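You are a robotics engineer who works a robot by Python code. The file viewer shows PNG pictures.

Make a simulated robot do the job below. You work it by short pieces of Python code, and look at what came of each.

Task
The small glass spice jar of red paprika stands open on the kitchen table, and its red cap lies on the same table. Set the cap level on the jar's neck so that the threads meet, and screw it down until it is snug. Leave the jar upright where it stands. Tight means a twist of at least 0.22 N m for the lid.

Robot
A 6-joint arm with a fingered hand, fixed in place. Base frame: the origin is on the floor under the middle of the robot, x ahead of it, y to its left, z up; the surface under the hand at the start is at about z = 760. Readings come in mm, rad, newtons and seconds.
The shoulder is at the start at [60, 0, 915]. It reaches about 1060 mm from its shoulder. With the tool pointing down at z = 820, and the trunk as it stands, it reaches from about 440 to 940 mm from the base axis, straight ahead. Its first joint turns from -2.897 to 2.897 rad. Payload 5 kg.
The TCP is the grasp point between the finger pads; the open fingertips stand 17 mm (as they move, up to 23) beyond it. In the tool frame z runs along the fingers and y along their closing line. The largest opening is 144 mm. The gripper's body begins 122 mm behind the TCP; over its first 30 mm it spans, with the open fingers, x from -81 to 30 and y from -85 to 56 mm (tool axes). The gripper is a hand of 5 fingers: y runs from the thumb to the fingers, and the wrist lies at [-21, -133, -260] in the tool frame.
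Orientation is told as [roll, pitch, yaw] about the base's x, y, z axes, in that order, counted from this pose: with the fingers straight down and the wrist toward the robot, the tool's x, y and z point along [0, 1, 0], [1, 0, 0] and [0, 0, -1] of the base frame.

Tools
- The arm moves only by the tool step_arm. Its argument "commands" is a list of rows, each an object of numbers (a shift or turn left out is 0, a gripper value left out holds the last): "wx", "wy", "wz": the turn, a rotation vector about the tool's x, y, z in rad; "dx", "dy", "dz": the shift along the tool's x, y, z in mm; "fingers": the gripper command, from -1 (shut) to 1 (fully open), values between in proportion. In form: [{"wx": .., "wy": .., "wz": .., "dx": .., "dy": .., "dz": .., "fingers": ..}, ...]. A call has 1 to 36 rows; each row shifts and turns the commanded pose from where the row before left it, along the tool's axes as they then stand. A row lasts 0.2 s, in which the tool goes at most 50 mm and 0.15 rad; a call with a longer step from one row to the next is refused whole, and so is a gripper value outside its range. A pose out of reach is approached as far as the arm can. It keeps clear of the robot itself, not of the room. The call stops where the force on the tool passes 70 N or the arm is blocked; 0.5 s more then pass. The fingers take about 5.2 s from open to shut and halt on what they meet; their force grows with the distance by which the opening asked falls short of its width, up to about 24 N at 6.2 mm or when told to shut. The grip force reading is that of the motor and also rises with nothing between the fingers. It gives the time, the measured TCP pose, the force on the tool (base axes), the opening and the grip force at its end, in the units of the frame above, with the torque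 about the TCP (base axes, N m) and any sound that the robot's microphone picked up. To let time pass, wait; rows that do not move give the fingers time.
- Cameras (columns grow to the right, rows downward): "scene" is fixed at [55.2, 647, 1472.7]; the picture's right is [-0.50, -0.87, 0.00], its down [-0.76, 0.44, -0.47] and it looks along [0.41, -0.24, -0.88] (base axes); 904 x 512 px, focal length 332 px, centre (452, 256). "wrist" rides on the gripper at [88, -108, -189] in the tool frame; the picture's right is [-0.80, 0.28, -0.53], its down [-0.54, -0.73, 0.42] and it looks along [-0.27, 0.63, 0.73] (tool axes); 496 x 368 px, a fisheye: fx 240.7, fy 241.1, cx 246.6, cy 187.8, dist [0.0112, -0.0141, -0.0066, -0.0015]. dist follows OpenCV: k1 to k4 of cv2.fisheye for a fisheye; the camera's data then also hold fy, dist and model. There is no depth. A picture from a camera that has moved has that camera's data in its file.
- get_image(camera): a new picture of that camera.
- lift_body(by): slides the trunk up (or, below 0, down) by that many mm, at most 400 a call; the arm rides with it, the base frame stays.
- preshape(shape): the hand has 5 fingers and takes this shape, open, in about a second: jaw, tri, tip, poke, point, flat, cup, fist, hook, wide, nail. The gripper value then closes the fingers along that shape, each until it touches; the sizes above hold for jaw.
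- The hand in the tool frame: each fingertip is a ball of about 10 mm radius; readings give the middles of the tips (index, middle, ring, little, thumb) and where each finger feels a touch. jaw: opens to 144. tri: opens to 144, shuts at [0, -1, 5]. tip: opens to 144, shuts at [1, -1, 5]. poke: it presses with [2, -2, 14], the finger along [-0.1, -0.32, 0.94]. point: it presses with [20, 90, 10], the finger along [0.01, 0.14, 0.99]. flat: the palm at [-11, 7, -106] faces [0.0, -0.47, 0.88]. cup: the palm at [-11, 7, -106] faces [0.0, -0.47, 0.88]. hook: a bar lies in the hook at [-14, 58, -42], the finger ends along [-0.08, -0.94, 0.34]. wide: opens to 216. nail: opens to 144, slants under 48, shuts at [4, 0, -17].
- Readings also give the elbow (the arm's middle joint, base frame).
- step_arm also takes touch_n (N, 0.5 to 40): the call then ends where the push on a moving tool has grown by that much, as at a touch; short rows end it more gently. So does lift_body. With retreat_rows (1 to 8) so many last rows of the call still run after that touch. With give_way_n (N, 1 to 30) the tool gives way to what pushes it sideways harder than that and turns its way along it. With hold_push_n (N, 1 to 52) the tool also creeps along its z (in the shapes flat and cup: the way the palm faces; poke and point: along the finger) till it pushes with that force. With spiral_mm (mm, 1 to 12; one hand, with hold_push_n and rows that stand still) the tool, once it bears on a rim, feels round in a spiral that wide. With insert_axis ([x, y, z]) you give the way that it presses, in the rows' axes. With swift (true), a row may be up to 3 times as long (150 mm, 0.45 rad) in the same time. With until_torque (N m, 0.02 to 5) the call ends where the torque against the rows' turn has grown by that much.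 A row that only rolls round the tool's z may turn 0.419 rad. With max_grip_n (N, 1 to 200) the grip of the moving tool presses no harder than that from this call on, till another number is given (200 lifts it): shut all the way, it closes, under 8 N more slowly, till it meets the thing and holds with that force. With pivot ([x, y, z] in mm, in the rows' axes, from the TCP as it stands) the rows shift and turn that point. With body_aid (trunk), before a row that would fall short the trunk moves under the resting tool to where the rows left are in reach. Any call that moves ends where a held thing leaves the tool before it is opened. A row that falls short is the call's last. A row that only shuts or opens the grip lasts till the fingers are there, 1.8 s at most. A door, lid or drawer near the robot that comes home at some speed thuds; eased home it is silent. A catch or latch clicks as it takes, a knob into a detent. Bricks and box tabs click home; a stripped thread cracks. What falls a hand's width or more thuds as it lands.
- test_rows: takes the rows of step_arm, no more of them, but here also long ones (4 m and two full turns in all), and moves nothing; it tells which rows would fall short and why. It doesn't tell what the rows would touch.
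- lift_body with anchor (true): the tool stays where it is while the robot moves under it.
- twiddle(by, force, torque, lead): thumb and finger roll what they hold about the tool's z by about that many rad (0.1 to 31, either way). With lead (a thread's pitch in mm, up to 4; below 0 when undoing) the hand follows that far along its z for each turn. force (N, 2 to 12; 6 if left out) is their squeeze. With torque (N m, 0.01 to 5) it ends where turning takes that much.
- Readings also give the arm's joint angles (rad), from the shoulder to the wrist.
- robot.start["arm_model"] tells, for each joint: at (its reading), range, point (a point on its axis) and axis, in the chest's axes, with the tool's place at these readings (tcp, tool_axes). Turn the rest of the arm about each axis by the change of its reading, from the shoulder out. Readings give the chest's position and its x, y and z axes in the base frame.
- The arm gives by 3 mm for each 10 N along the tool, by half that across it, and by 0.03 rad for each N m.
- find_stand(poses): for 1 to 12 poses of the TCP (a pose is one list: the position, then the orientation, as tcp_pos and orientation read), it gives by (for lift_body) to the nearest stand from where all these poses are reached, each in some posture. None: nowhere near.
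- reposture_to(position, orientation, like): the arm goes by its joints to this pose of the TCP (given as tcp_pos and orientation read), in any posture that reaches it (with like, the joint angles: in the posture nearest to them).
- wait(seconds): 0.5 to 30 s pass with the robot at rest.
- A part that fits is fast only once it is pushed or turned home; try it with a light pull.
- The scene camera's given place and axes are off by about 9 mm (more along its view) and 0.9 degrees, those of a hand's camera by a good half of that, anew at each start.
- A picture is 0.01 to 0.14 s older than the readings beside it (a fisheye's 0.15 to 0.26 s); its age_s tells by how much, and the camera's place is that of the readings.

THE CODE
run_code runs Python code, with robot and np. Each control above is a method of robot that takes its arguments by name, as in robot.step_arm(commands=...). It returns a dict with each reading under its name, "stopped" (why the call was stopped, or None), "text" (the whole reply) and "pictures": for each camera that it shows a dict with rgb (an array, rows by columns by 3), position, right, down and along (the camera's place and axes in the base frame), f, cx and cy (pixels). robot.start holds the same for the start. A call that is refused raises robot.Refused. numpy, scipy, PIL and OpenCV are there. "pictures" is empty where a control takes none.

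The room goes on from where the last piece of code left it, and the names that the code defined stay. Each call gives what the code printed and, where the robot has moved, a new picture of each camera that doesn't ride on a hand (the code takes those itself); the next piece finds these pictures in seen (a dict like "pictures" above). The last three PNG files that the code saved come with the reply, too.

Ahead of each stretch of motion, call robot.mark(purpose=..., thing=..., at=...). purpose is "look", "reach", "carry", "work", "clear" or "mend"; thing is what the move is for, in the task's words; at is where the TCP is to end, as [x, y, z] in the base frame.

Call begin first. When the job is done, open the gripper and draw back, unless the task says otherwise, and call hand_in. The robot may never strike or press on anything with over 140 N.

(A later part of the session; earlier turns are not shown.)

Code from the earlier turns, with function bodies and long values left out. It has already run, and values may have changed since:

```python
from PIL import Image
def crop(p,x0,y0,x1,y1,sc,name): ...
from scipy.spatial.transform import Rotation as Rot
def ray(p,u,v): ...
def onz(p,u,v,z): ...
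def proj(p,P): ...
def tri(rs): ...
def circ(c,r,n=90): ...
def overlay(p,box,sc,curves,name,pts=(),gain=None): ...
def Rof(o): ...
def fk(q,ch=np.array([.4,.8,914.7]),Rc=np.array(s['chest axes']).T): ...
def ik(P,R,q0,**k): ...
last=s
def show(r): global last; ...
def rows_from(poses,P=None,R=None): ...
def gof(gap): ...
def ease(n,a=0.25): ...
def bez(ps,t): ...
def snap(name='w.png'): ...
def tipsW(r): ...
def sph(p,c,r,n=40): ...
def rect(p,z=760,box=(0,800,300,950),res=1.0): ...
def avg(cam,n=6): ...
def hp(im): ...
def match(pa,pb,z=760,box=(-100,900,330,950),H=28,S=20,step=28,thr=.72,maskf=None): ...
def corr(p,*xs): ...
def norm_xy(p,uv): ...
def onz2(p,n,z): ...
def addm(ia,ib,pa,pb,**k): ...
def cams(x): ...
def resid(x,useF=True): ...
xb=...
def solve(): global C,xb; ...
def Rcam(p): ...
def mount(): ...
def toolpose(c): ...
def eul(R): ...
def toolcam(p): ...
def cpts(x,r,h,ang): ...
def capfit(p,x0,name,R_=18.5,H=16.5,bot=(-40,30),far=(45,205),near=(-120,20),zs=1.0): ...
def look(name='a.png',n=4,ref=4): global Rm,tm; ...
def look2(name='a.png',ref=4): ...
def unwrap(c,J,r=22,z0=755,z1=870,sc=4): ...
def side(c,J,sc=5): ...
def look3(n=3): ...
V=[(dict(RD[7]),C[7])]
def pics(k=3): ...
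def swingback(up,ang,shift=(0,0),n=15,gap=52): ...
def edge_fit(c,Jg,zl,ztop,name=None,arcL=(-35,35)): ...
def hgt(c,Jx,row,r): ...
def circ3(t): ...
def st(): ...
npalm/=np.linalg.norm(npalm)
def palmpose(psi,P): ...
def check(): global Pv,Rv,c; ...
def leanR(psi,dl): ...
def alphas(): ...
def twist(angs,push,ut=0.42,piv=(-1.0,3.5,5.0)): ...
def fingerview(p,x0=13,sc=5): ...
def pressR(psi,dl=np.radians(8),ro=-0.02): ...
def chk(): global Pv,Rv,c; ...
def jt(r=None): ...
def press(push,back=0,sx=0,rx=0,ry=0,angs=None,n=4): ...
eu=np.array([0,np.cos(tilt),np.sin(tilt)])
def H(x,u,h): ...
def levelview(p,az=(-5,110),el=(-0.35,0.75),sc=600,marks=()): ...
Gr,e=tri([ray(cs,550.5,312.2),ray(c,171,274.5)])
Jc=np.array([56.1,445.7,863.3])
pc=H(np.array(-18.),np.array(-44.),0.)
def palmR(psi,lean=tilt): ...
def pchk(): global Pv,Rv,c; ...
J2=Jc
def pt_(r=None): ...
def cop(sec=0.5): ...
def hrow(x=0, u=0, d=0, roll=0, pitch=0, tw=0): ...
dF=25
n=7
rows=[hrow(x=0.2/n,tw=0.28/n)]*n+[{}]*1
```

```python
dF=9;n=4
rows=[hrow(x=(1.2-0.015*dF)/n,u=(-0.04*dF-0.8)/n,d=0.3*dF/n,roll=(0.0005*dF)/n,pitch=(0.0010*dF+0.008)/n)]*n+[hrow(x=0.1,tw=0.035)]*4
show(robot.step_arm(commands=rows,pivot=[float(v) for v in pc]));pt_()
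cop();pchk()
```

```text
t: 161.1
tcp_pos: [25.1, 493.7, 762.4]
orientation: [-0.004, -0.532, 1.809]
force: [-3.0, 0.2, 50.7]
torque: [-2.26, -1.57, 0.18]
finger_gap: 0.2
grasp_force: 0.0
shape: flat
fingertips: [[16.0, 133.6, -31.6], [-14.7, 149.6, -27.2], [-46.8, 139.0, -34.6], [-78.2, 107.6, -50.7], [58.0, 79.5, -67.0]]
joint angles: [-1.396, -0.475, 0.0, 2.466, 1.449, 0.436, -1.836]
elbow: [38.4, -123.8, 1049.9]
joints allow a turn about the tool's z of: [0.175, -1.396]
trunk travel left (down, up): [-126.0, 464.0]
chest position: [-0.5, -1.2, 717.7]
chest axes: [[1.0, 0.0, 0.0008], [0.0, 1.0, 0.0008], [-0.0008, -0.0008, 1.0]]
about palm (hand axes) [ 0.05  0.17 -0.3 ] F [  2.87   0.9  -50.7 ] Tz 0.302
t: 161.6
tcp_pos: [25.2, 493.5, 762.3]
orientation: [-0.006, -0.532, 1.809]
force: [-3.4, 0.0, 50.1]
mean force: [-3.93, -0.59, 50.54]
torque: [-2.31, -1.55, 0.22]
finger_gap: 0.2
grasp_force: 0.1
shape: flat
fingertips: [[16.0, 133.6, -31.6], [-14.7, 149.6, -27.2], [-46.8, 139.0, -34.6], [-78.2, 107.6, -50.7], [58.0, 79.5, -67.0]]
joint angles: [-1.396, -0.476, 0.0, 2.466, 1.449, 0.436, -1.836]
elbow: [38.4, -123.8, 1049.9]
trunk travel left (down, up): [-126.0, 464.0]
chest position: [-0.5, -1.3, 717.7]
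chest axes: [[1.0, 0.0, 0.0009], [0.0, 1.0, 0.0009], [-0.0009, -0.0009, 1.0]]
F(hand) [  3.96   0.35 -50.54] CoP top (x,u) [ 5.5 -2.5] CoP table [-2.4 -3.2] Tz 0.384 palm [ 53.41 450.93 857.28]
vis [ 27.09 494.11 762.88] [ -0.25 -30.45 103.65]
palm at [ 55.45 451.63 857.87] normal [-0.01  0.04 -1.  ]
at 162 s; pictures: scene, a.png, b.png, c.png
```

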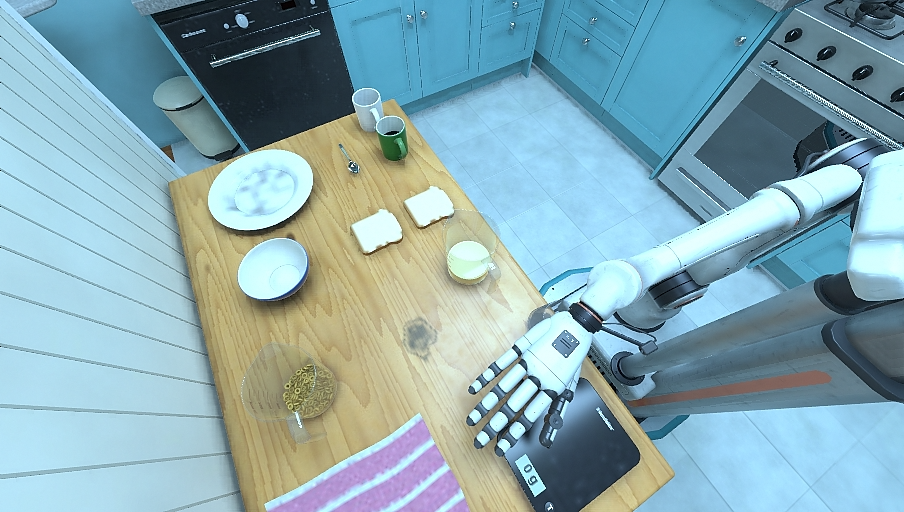

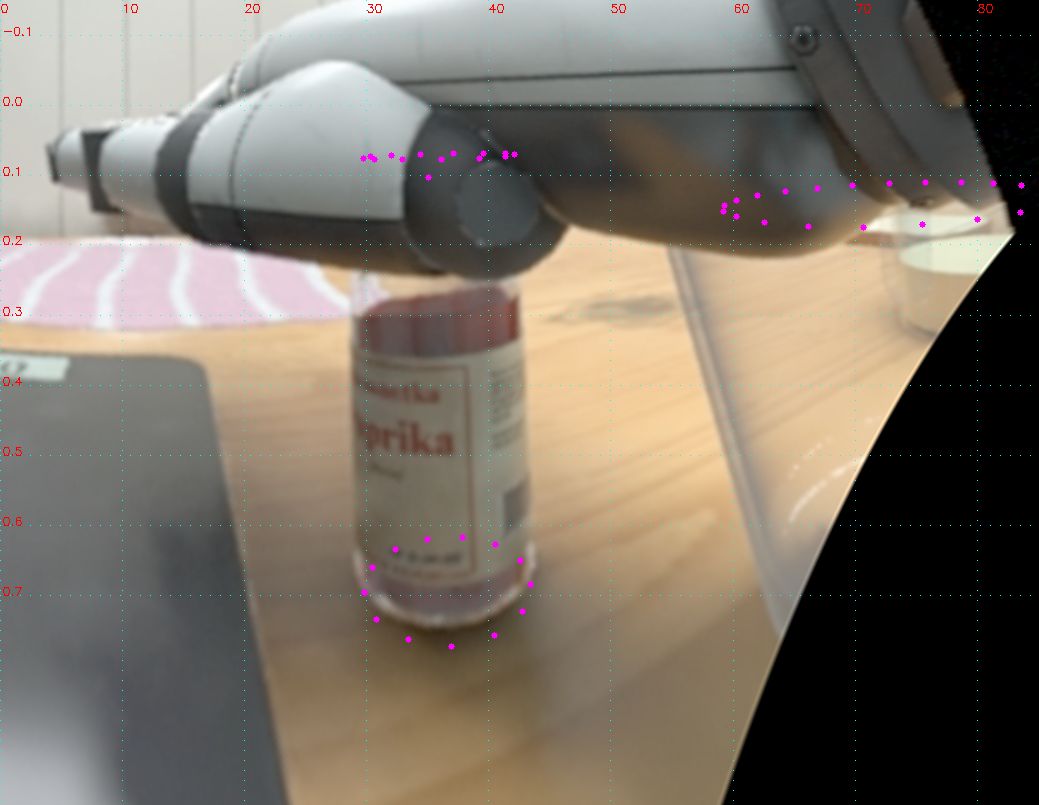

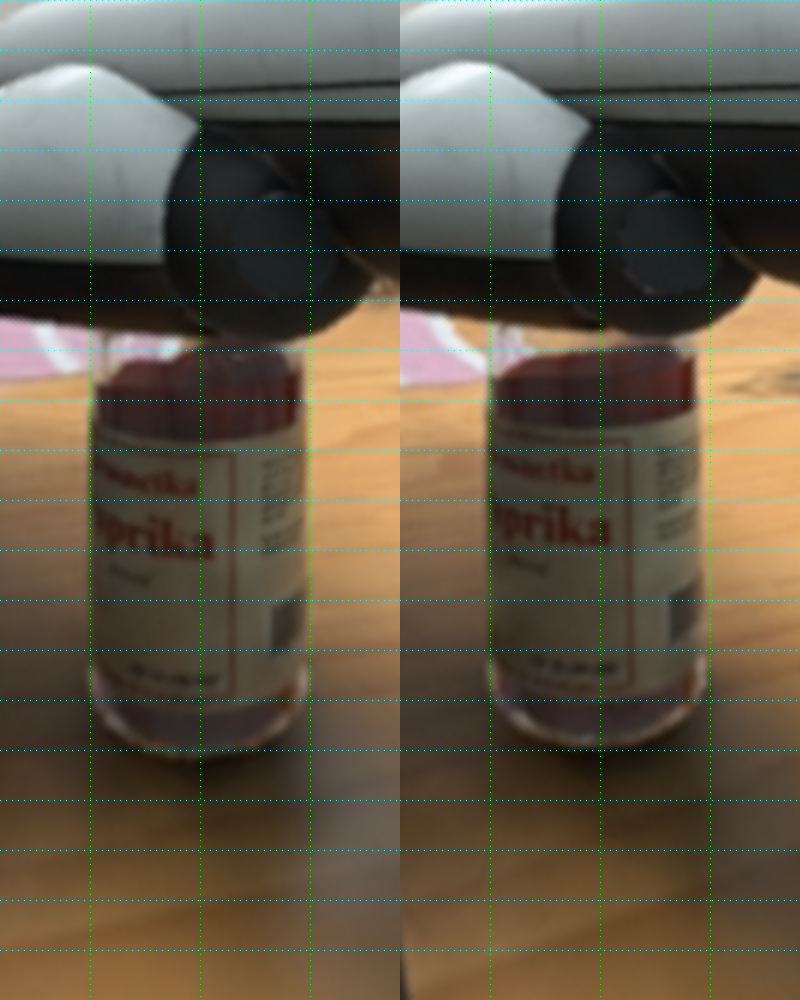

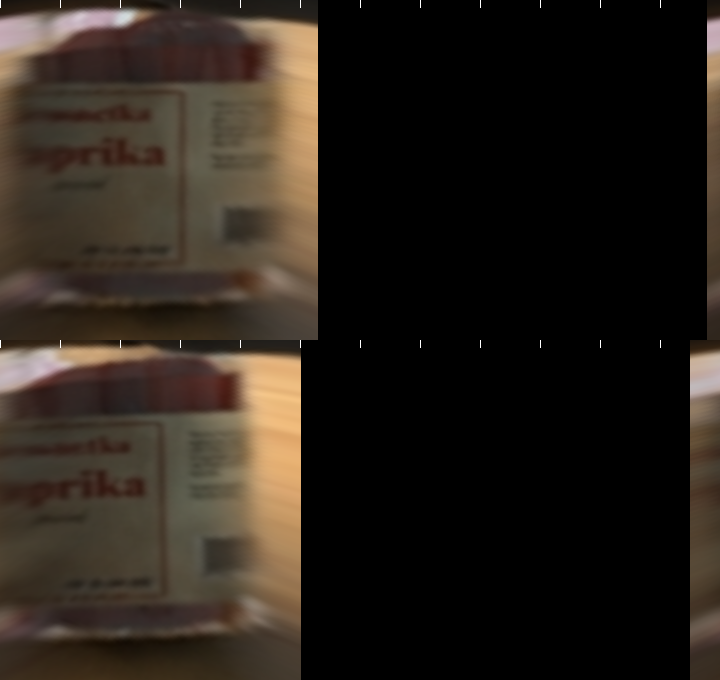

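```python
s,_=avg('scene',8);s=corr(s,xb[:6])
crop(s,500,275,620,365,9,'a.png')
w_,_=avg('wrist',8)
im=(255*(w_['rgb']/255.)**0.7).astype(np.uint8)
Image.fromarray(im).resize((496*2,368*2),Image.BICUBIC).save('b.png')
cw=corr(w_,xb[6:12]);Pv,Rv=toolpose(cw)
mk=np.vstack([circ(Gr,39,24),circ([Gr[0],Gr[1],760],33,24),circ([Gr[0],Gr[1],805],36,24)])
Image.fromarray(levelview(cw,az=(25,100),el=(-.05,1.2),sc=700,marks=list((mk-Pv)@Rv))).save('c.png')
print(proj(s,np.array([Gr,[Gr[0],Gr[1],760]])))
```

```text
[[550.21 311.92]
 [539.51 324.8 ]]
at 162 s; pictures: a.png, b.png, c.png
```

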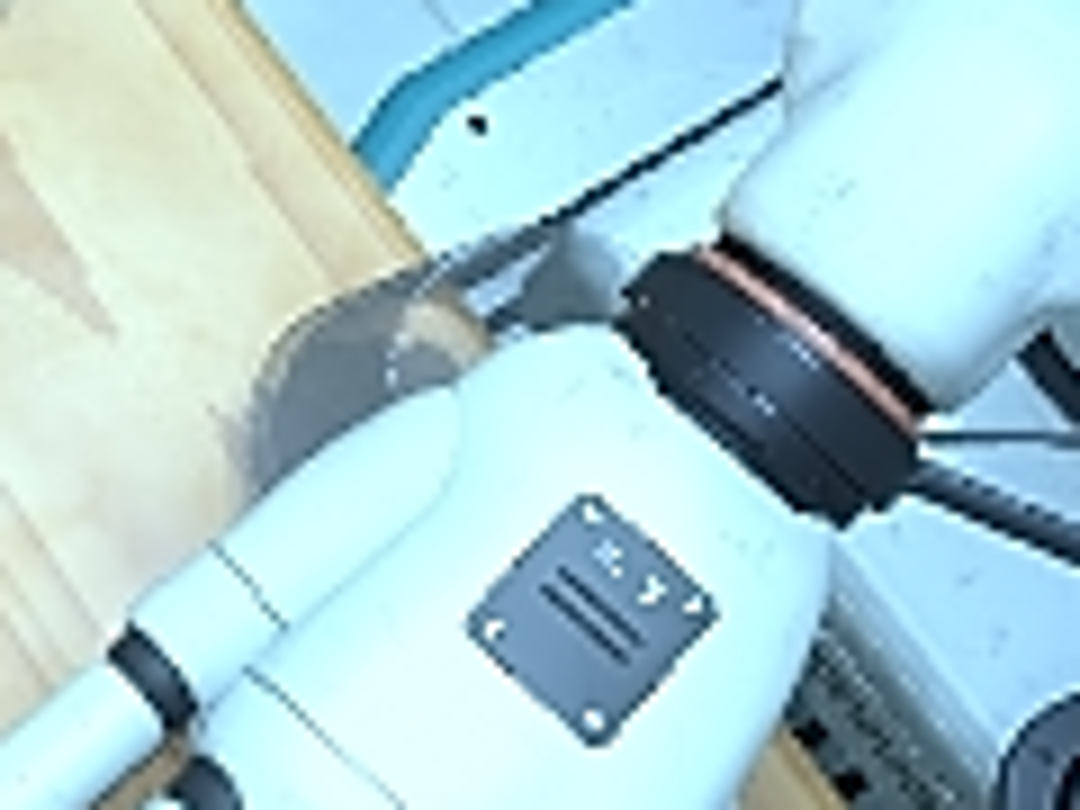

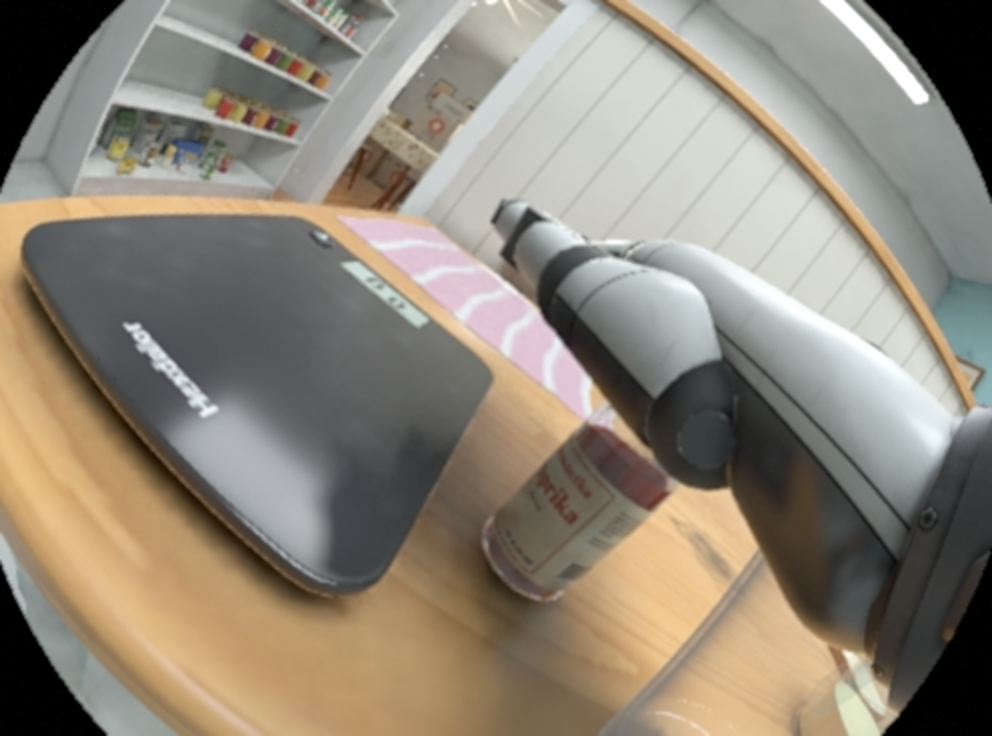

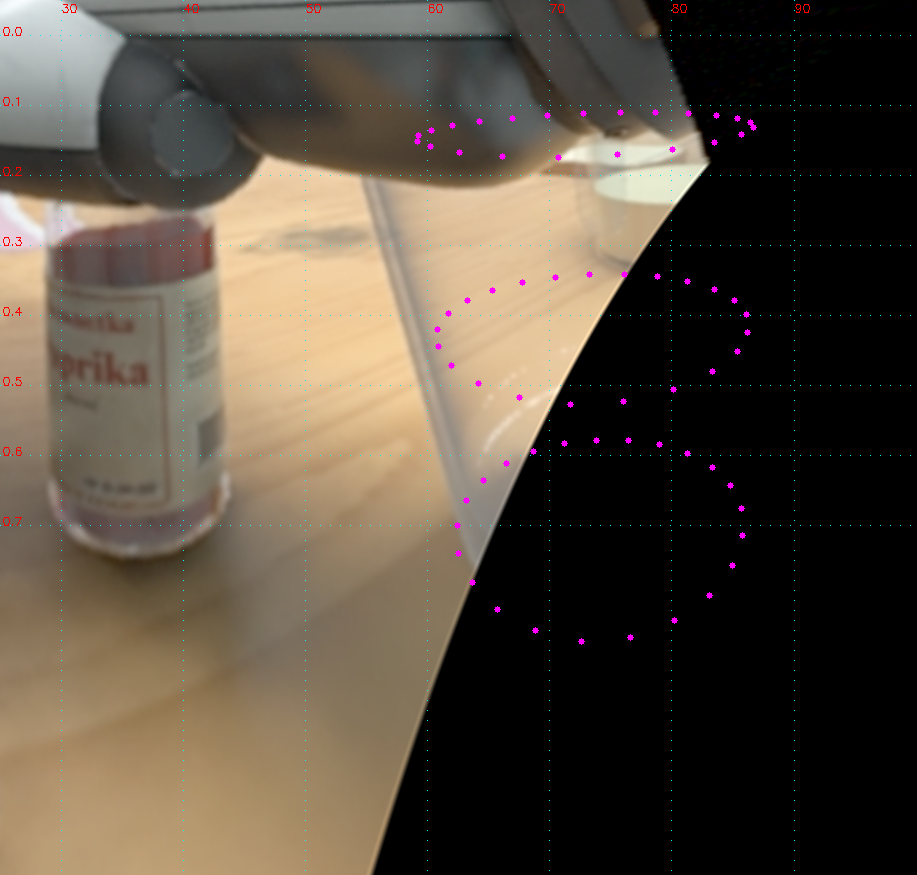

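```python
def glass(th,dirn,rb=32,off=(0,0)):
    d=np.array([np.cos(np.radians(dirn)),np.sin(np.radians(dirn)),0]);B=np.array([Gr[0]+off[0],Gr[1]+off[1],760.]);pv=B+rb*d
    Rg=Rot.from_rotvec(np.cross([0,0,1],d)*np.radians(th)).as_matrix()
    return [(circ(B+[0,0,h],r,48)-pv)@Rg.T+pv for h,r in ((90.2,39),(45,36),(0,33))]
G=glass(18,210)
s2=dict(s);s2['rgb']=(255*(s['rgb']/255.)**1.6).astype(np.uint8)
overlay(s2,(505,280,605,355),11,[G[0],G[2],glass(0,0)[0]],'a.png')
Image.fromarray(levelview(cw,az=(25,100),el=(-.05,1.2),sc=700,marks=list((np.vstack(G)-Pv)@Rv))).save('b.png')
def inhand(P,Pv,Rv):
    q=(P-Pv)@Rv-pc;return np.stack([q[:,0],q@eu,q@npalm],1)
print(inhand(G[0],Pv,Rv)[::2].round(0))
P1,R1=toolpose(V[-3][1]);print(inhand(glass(0,0)[0],P1,R1)[::2].round(0))
```

```text
[[ -62. -115.  -13.]
 [ -63. -104.  -14.]
 [ -62.  -94.  -13.]
 [ -57.  -85.  -13.]
 [ -51.  -77.  -11.]
 [ -43.  -71.   -9.]
 [ -33.  -67.   -6.]
 [ -23.  -67.   -3.]
 [ -13.  -69.   -0.]
 [  -5.  -73.    3.]
 [   3.  -80.    5.]
 [   8.  -89.    8.]
 [  11.  -99.    9.]
 [  11. -109.   10.]
 [   9. -119.    9.]
 [   4. -128.    8.]
 [  -3. -136.    7.]
 [ -12. -141.    4.]
 [ -22. -144.    1.]
 [ -31. -144.   -2.]
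 [ -41. -141.   -5.]
 [ -50. -136.   -8.]
 [ -56. -129.  -10.]
 [ -61. -120.  -12.]]
[[ -46. -129.    7.]
 [ -51. -120.    7.]
 [ -53. -110.    7.]
 [ -53.  -99.    7.]
 [ -50.  -89.    7.]
 [ -44.  -81.    7.]
 [ -37.  -74.    7.]
 [ -28.  -69.    7.]
 [ -17.  -67.    7.]
 [  -7.  -67.    7.]
 [   3.  -70.    8.]
 [  11.  -76.    8.]
 [  18.  -84.    8.]
 [  23.  -94.    8.]
 [  24. -104.    7.]
 [  24. -114.    7.]
 [  20. -124.    7.]
 [  14. -132.    7.]
 [   6. -139.    7.]
 [  -4. -143.    7.]
 [ -14. -144.    7.]
 [ -24. -143.    7.]
 [ -34. -139.    7.]
 [ -42. -133.    7.]]
at 162 s; pictures: a.png, b.png
```

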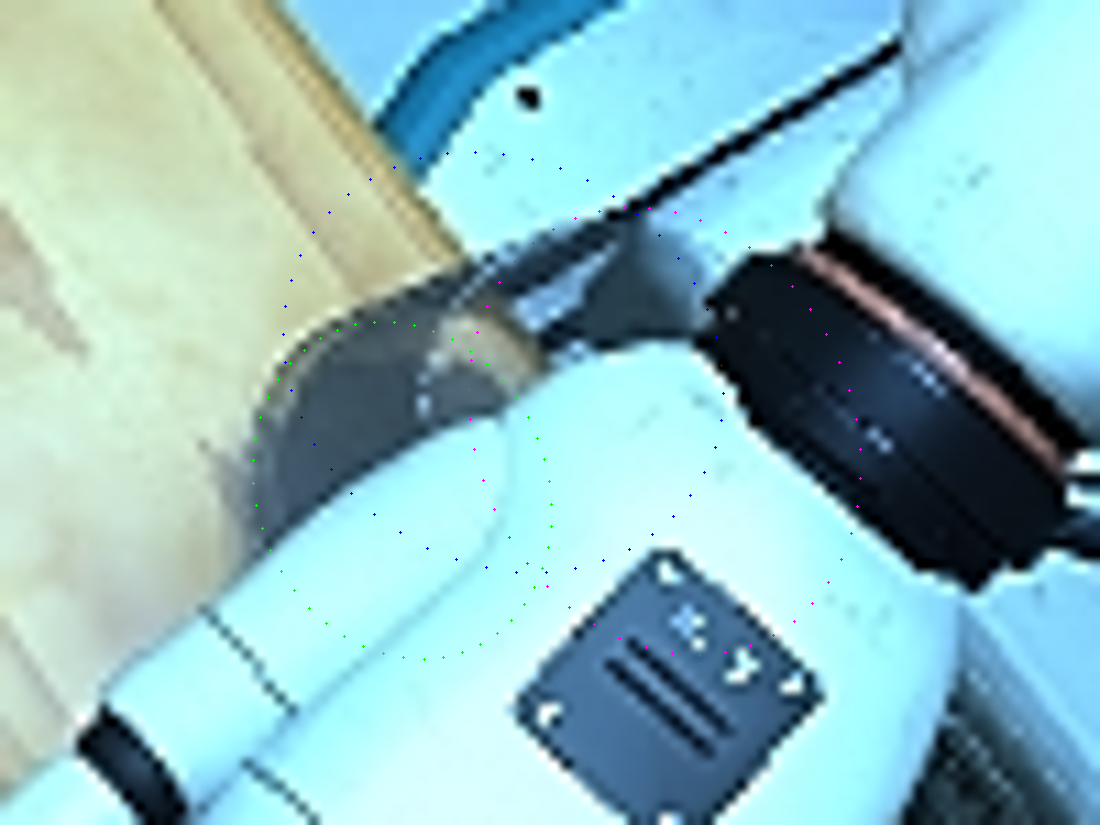

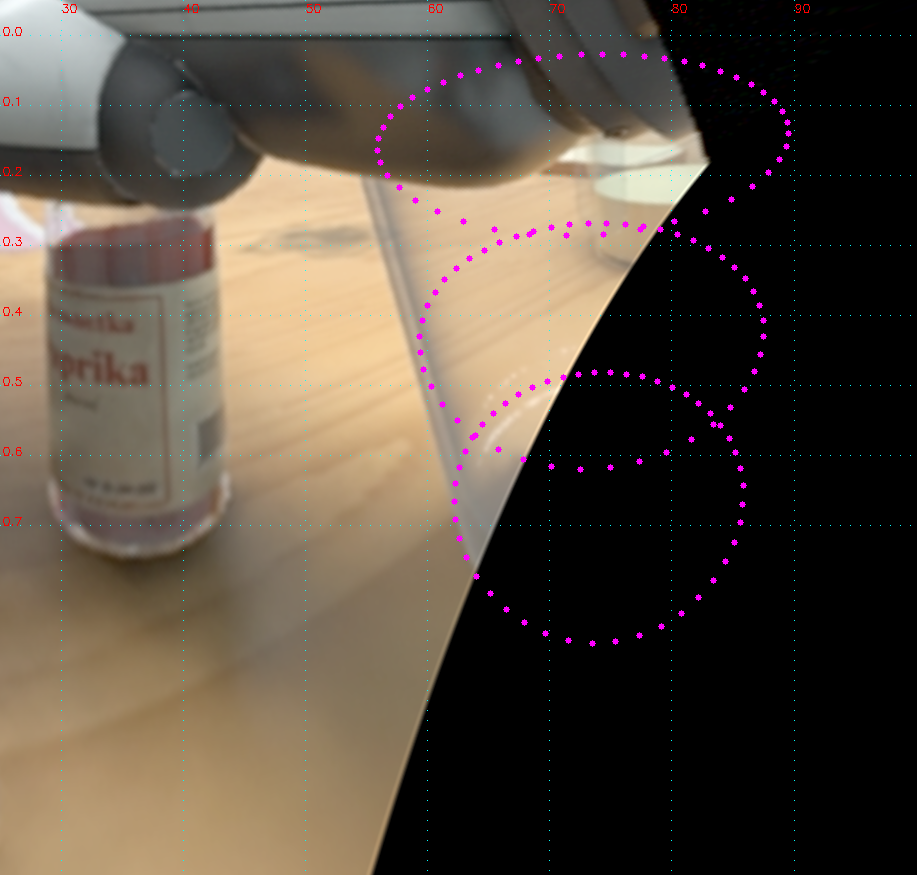

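```python
robot.mark(purpose='mend',thing='drinking glass',at=[12,469,761])
dF=-34;n=6
rows=[hrow(x=(0.14-0.02*dF)/n,u=(1.16-0.045*dF)/n,d=-2.7/n,roll=(-0.0045+0.0005*dF)/n,pitch=(-0.017+0.0010*dF)/n)]*n+[hrow(tw=-0.04)]*5
show(robot.step_arm(commands=rows,pivot=[float(v) for v in pc],hold_push_n=18));pt_()
def cop0():
    r=last;F=np.array(r.get('mean force') or r['force']);R=Rof(r['orientation']);Rh=Rof([0,0,r['orientation'][2]])
    T=np.array(r['torque'])-np.cross(R@pc/1000,F)
    top=np.array([-T[1],T[0],0])/F[2]*1000;base=top-np.r_[F[:2],0]/F[2]*100
    print('F(hand)',(Rh.T@F).round(2),'CoP top (x,u)',(Rh.T@top)[:2].round(1),'CoP table',(Rh.T@base)[:2].round(1),'Tz',round(T[2],3),'palm',np.array(r['tcp_pos'])+R@pc)
def gchk():
    global s,cw,Pv,Rv
    s,_=avg('scene',6);s=corr(s,xb[:6]);cw=look3(5);Pv,Rv=toolpose(cw);print('palm at',Pv+Rv@pc,'normal',Rv@npalm)
    G=glass(0,0);s2=dict(s);s2['rgb']=(255*(s['rgb']/255.)**1.6).astype(np.uint8)
    overlay(s2,(505,280,605,355),9,[G[0],G[2]],'a.png')
    mk=np.vstack([g[::2] for g in G]+[circ(Jc,18.5,14),circ([Jc[0],Jc[1],760],20,14)])
    Image.fromarray(levelview(cw,az=(15,90),el=(-.05,1.1),sc=700,marks=list((mk-Pv)@Rv))).save('b.png')
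    Image.fromarray(np.hstack([side(v[1],J2) for v in V[-2:]])).save('c.png')
cop0();gchk()
```

```text
t: 164.1
tcp_pos: [18.0, 475.2, 760.2]
orientation: [0.04, -0.478, 1.981]
force: [-0.6, 1.7, 17.1]
torque: [-0.49, -0.75, -0.1]
finger_gap: 0.2
grasp_force: 0.0
shape: flat
fingertips: [[16.0, 133.6, -31.6], [-14.7, 149.6, -27.2], [-46.8, 139.0, -34.6], [-78.2, 107.6, -50.7], [58.0, 79.5, -67.0]]
joint angles: [-1.274, -0.426, 0.0, 2.4, 1.148, 0.784, -1.834]
elbow: [26.6, -105.6, 1056.1]
joints allow a turn about the tool's z of: [0.349, -1.222]
trunk travel left (down, up): [-126.0, 464.0]
chest position: [0.2, 1.4, 717.2]
chest axes: [[1.0, 0.0, 0.0005], [0.0, 1.0, -0.0006], [-0.0005, 0.0006, 1.0]]
about palm (hand axes) [-0.15 -0.12  0.15] F [ -0.13   1.8  -17.1 ] Tz -0.145
F(hand) [ -0.13   1.8  -17.1 ] CoP top (x,u) [-7.3  8.8] CoP table [-6.5 -1.7] Tz -0.145 palm [ 55.3  445.17 856.83]
vis [ 19.24 475.58 762.  ] [  2.22 -27.24 113.34]
palm at [ 56.25 445.61 858.76] normal [-0.03 -0.03 -1.  ]
at 164 s; pictures: scene, a.png, b.png, c.png
```

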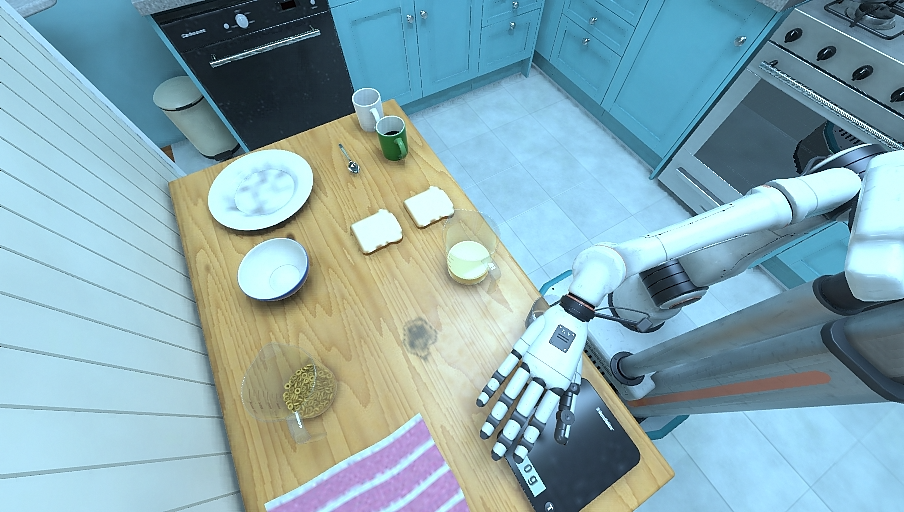

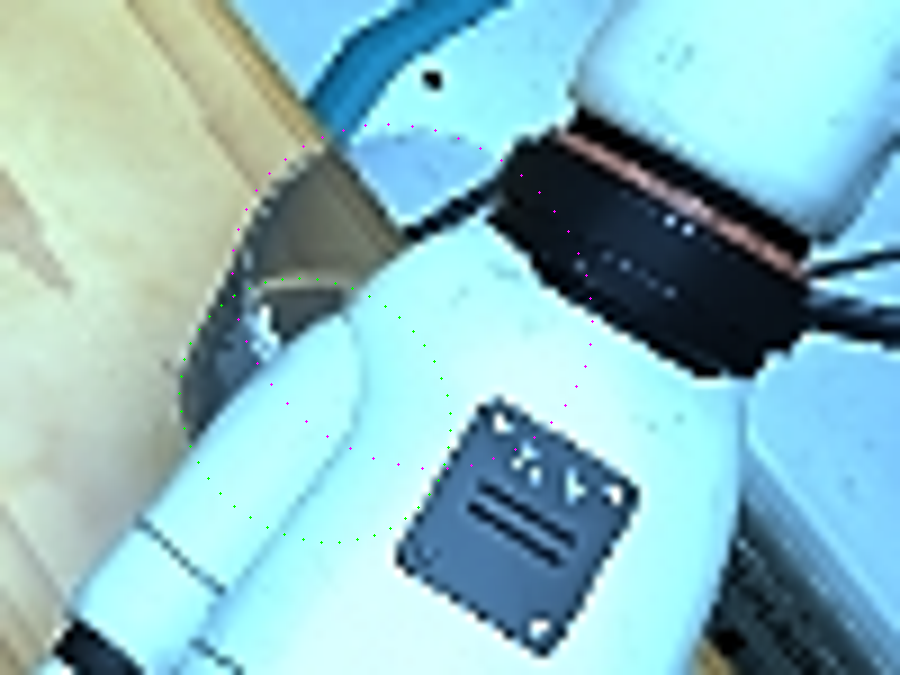

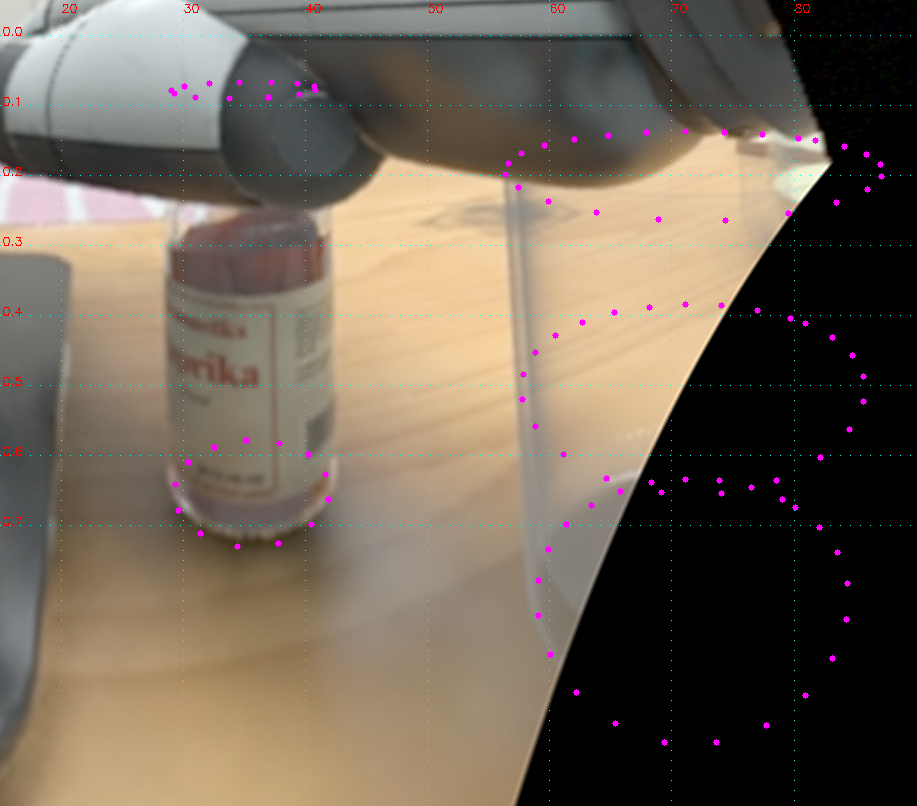

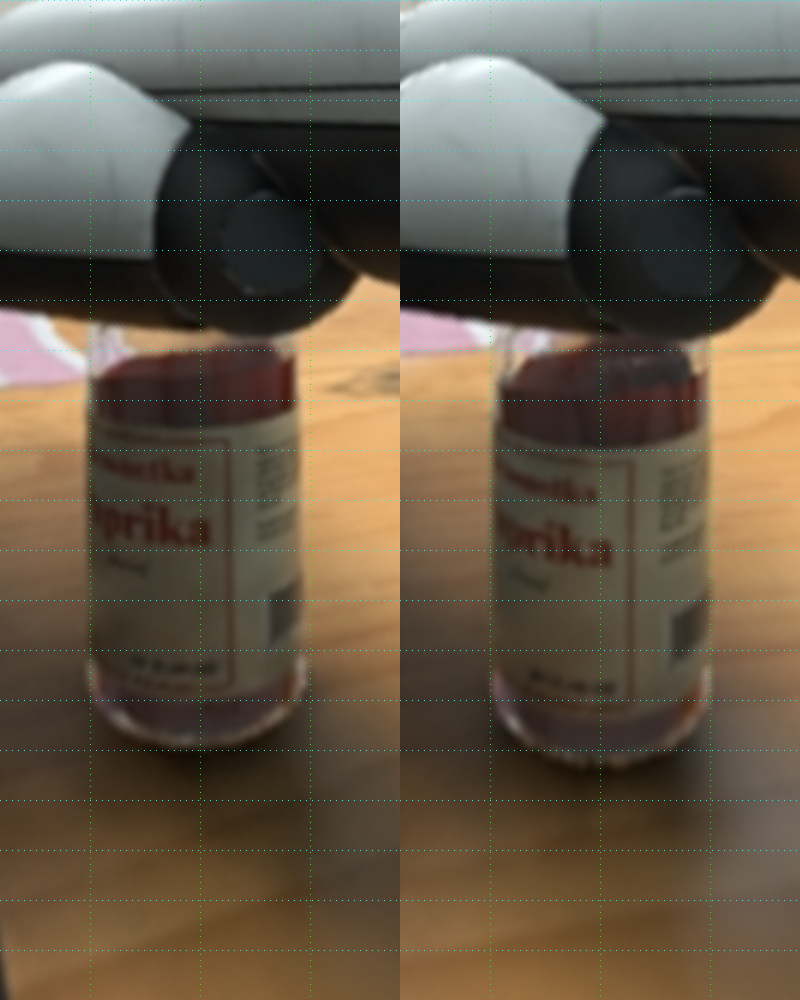

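```python
robot.mark(purpose='mend',thing='red cap',at=[10,467,771])
dF=-17;n=3
rows=[hrow(x=-0.02*dF/n,u=(-0.045*dF+0.3)/n,d=0.31*dF/n,roll=0.0006*dF/n,pitch=0.0010*dF/n)]*n+[hrow(d=-3,roll=-0.005,pitch=-0.012)]*2+[hrow(d=-0.5,tw=-0.08,roll=-0.002)]*4
show(robot.step_arm(commands=rows,pivot=[float(v) for v in pc]));pt_()
gchk()
```

```text
t: 166.3
tcp_pos: [11.2, 459.5, 763.6]
orientation: [0.038, -0.45, 2.309]
force: [-0.5, -0.5, 0.4]
torque: [0.0, 0.04, 0.01]
finger_gap: 0.2
grasp_force: 0.0
shape: flat
fingertips: [[16.0, 133.6, -31.6], [-14.7, 149.6, -27.2], [-46.8, 139.0, -34.6], [-78.2, 107.6, -50.7], [58.0, 79.5, -67.0]]
joint angles: [-1.166, -0.269, 0.0, 2.253, 0.901, 1.239, -2.107]
elbow: [38.6, -50.8, 1069.6]
joints allow a turn about the tool's z of: [0.698, -0.873]
trunk travel left (down, up): [-126.0, 464.0]
chest position: [0.4, 1.9, 717.1]
chest axes: [[1.0, 0.0, 0.0003], [0.0, 1.0, -0.0012], [-0.0003, 0.0012, 1.0]]
about palm (hand axes) [-0.04  0.11 -0.04] F [ 0.71 -0.03 -0.4 ] Tz 0.039
vis [ 13.12 459.86 764.36] [  2.19 -25.83 132.12]
palm at [ 56.16 445.13 862.14] normal [ 0.   -0.05 -1.  ]
at 166 s; pictures: scene, a.png, b.png, c.png
```

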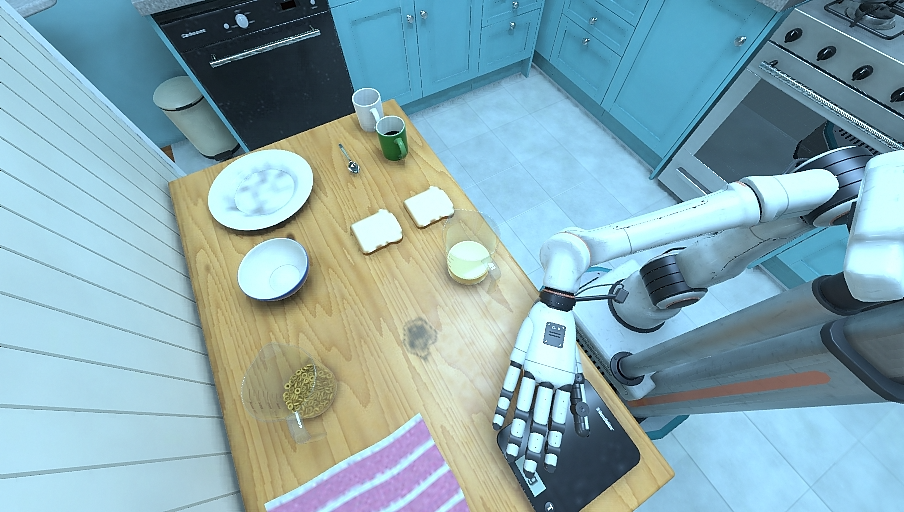

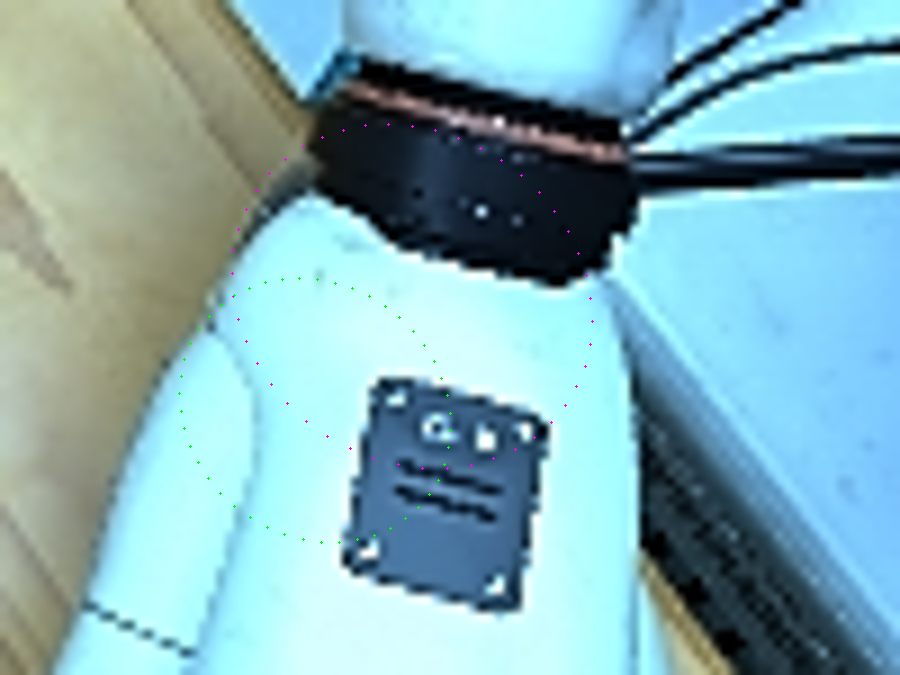

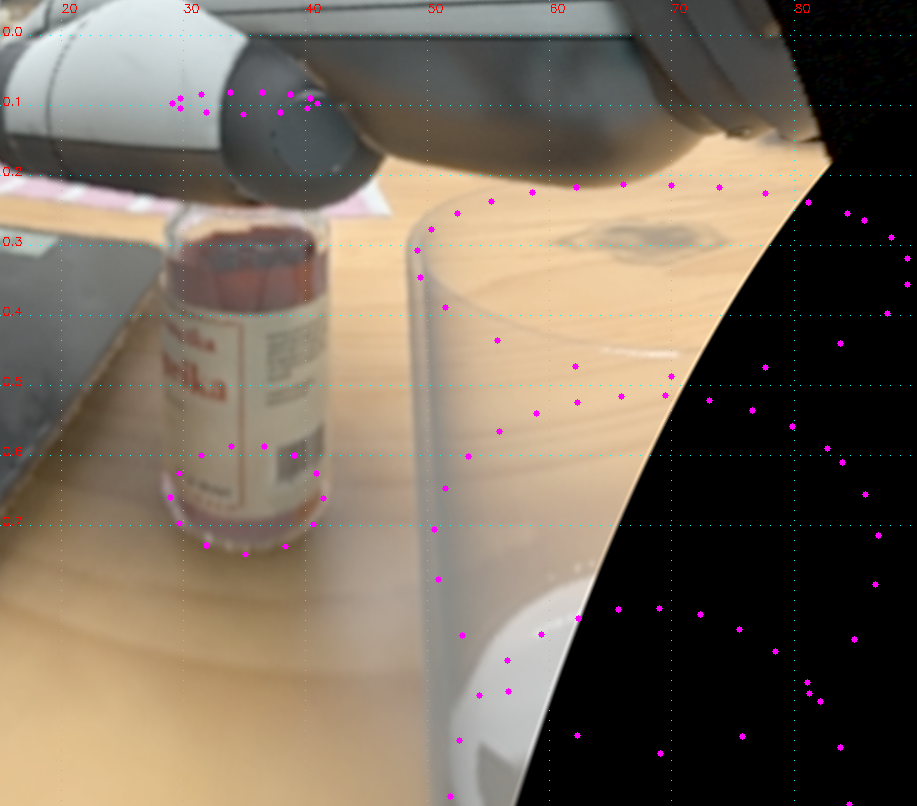

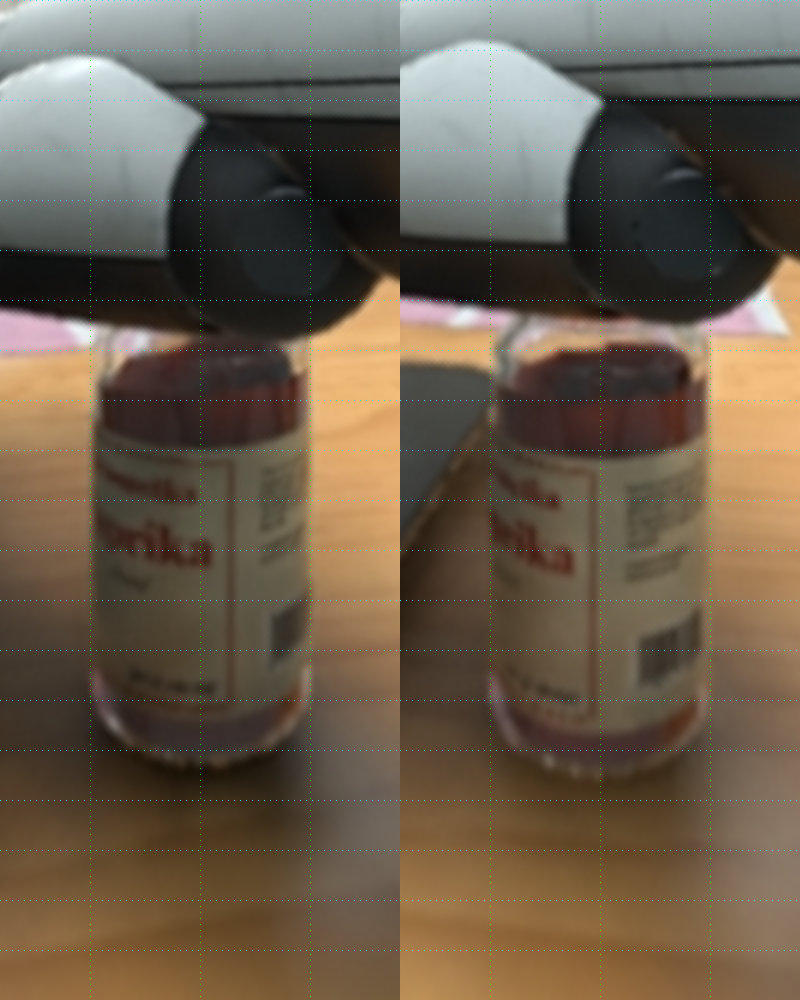

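```python
robot.mark(purpose='work',thing='red cap',at=[11,460,759])
dF=30;n=8
rows=[hrow(x=-0.02*dF/n,u=-0.04*dF/n,roll=(0.0005*dF-0.006)/n,pitch=(0.00075*dF)/n)]*n+[{}]*2
show(robot.step_arm(commands=rows,pivot=[float(v) for v in pc],hold_push_n=30));cop0();gchk()
```

```text
t: 168.5
tcp_pos: [13.1, 460.7, 758.7]
orientation: [0.028, -0.448, 2.321]
force: [0.2, 1.9, 27.4]
mean force: [-0.63, 2.58, 29.82]
torque: [-0.5, -1.01, 0.07]
finger_gap: 0.2
grasp_force: 0.0
shape: flat
fingertips: [[16.0, 133.6, -31.6], [-14.7, 149.6, -27.2], [-46.8, 139.0, -34.6], [-78.2, 107.6, -50.7], [58.0, 79.5, -67.0]]
joint angles: [-1.166, -0.26, 0.0, 2.257, 0.906, 1.232, -2.126]
elbow: [40.0, -46.5, 1069.1]
joints allow a turn about the tool's z of: [0.698, -0.873]
trunk travel left (down, up): [-126.0, 464.0]
chest position: [0.3, 1.2, 717.2]
chest axes: [[1.0, 0.0, 0.0005], [0.0, 1.0, -0.0003], [-0.0005, 0.0003, 1.0]]
F(hand) [ -1.3    2.32 -29.82] CoP top (x,u) [ 3.3 11.9] CoP table [7.7 4.1] Tz -0.03 palm [ 55.44 446.02 856.79]
vis [ 13.   460.91 759.34] [  1.48 -25.67 132.73]
palm at [ 55.12 445.87 857.47] normal [ 0.01 -0.05 -1.  ]
at 169 s; pictures: scene, a.png, b.png, c.png
```

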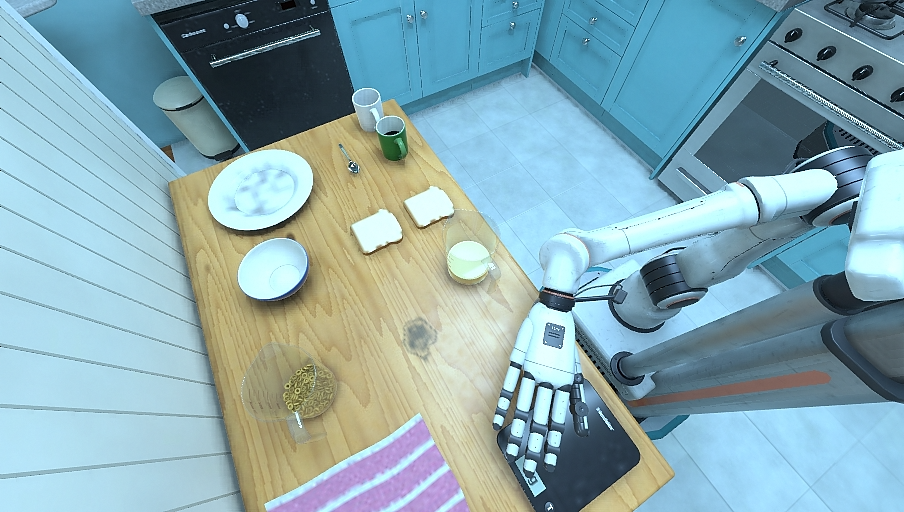

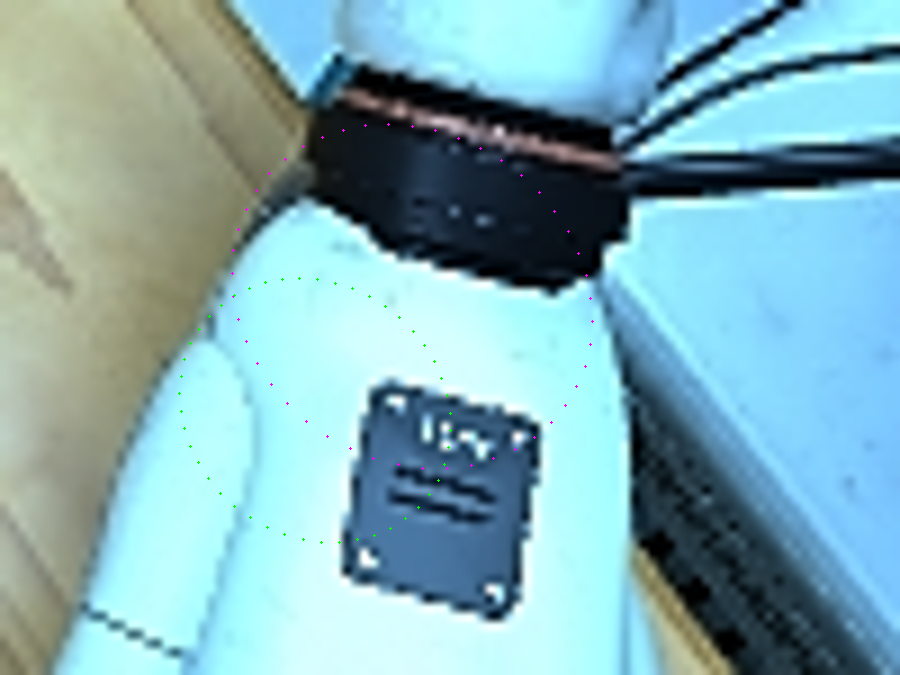

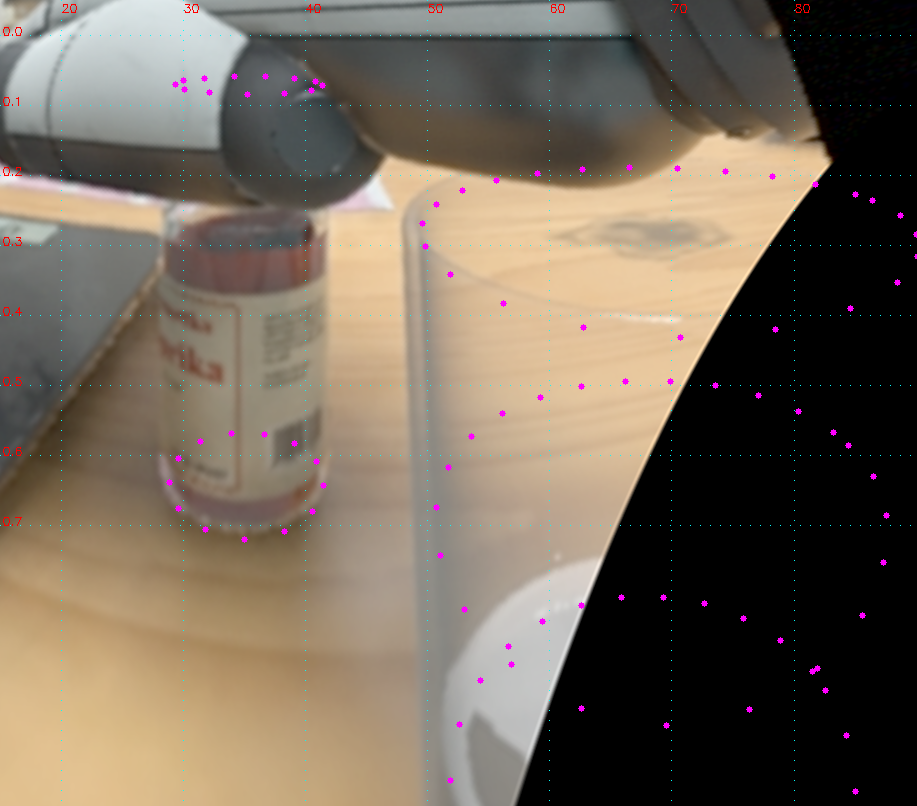

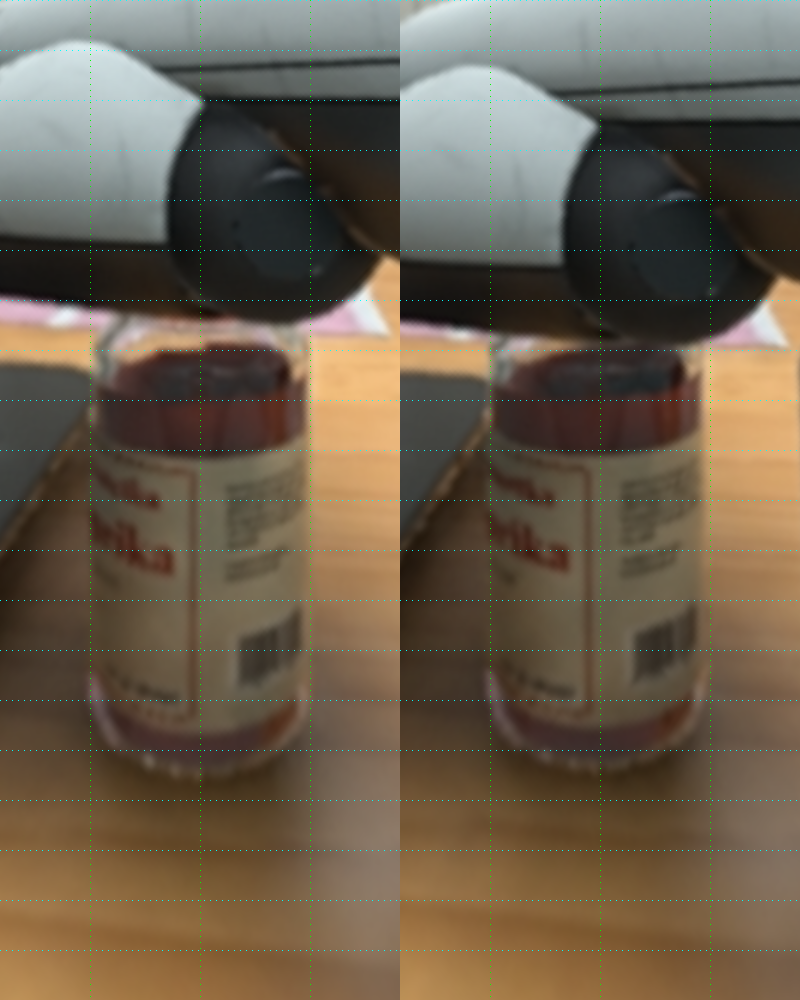

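```python
dF=28;n=6
rows=[hrow(x=-0.025*dF/n,u=-0.04*dF/n,d=0.30*dF/n,roll=(0.0006*dF)/n,pitch=(0.0009*dF)/n)]*n+[{}]*2
show(robot.step_arm(commands=rows,pivot=[float(v) for v in pc]));cop0();gchk()
```

```text
t: 170.2
tcp_pos: [13.1, 460.3, 759.4]
orientation: [0.033, -0.465, 2.31]
force: [-2.9, 2.8, 41.6]
mean force: [-2.44, 3.44, 42.58]
torque: [-0.73, -1.81, 0.13]
finger_gap: 0.2
grasp_force: 0.1
shape: flat
fingertips: [[16.0, 133.6, -31.6], [-14.7, 149.6, -27.2], [-46.8, 139.0, -34.6], [-78.2, 107.6, -50.7], [58.0, 79.5, -67.0]]
joint angles: [-1.162, -0.26, 0.0, 2.265, 0.927, 1.234, -2.14]
elbow: [40.0, -46.5, 1069.1]
joints allow a turn about the tool's z of: [0.698, -0.873]
trunk travel left (down, up): [-126.0, 464.0]
chest position: [0.1, 0.9, 717.3]
chest axes: [[1.0, 0.0001, 0.0006], [-0.0001, 1.0, 0.0001], [-0.0006, -0.0001, 1.0]]
F(hand) [ -0.51   4.19 -42.58] CoP top (x,u) [0.5 9.5] CoP table [ 1.7 -0.4] Tz 0.019 palm [ 56.75 444.32 856.71]
vis [ 12.19 461.77 760.32] [  1.76 -26.54 132.38]
palm at [ 55.57 445.77 857.75] normal [-0.   -0.04 -1.  ]
at 170 s; pictures: scene, a.png, b.png, c.png
```

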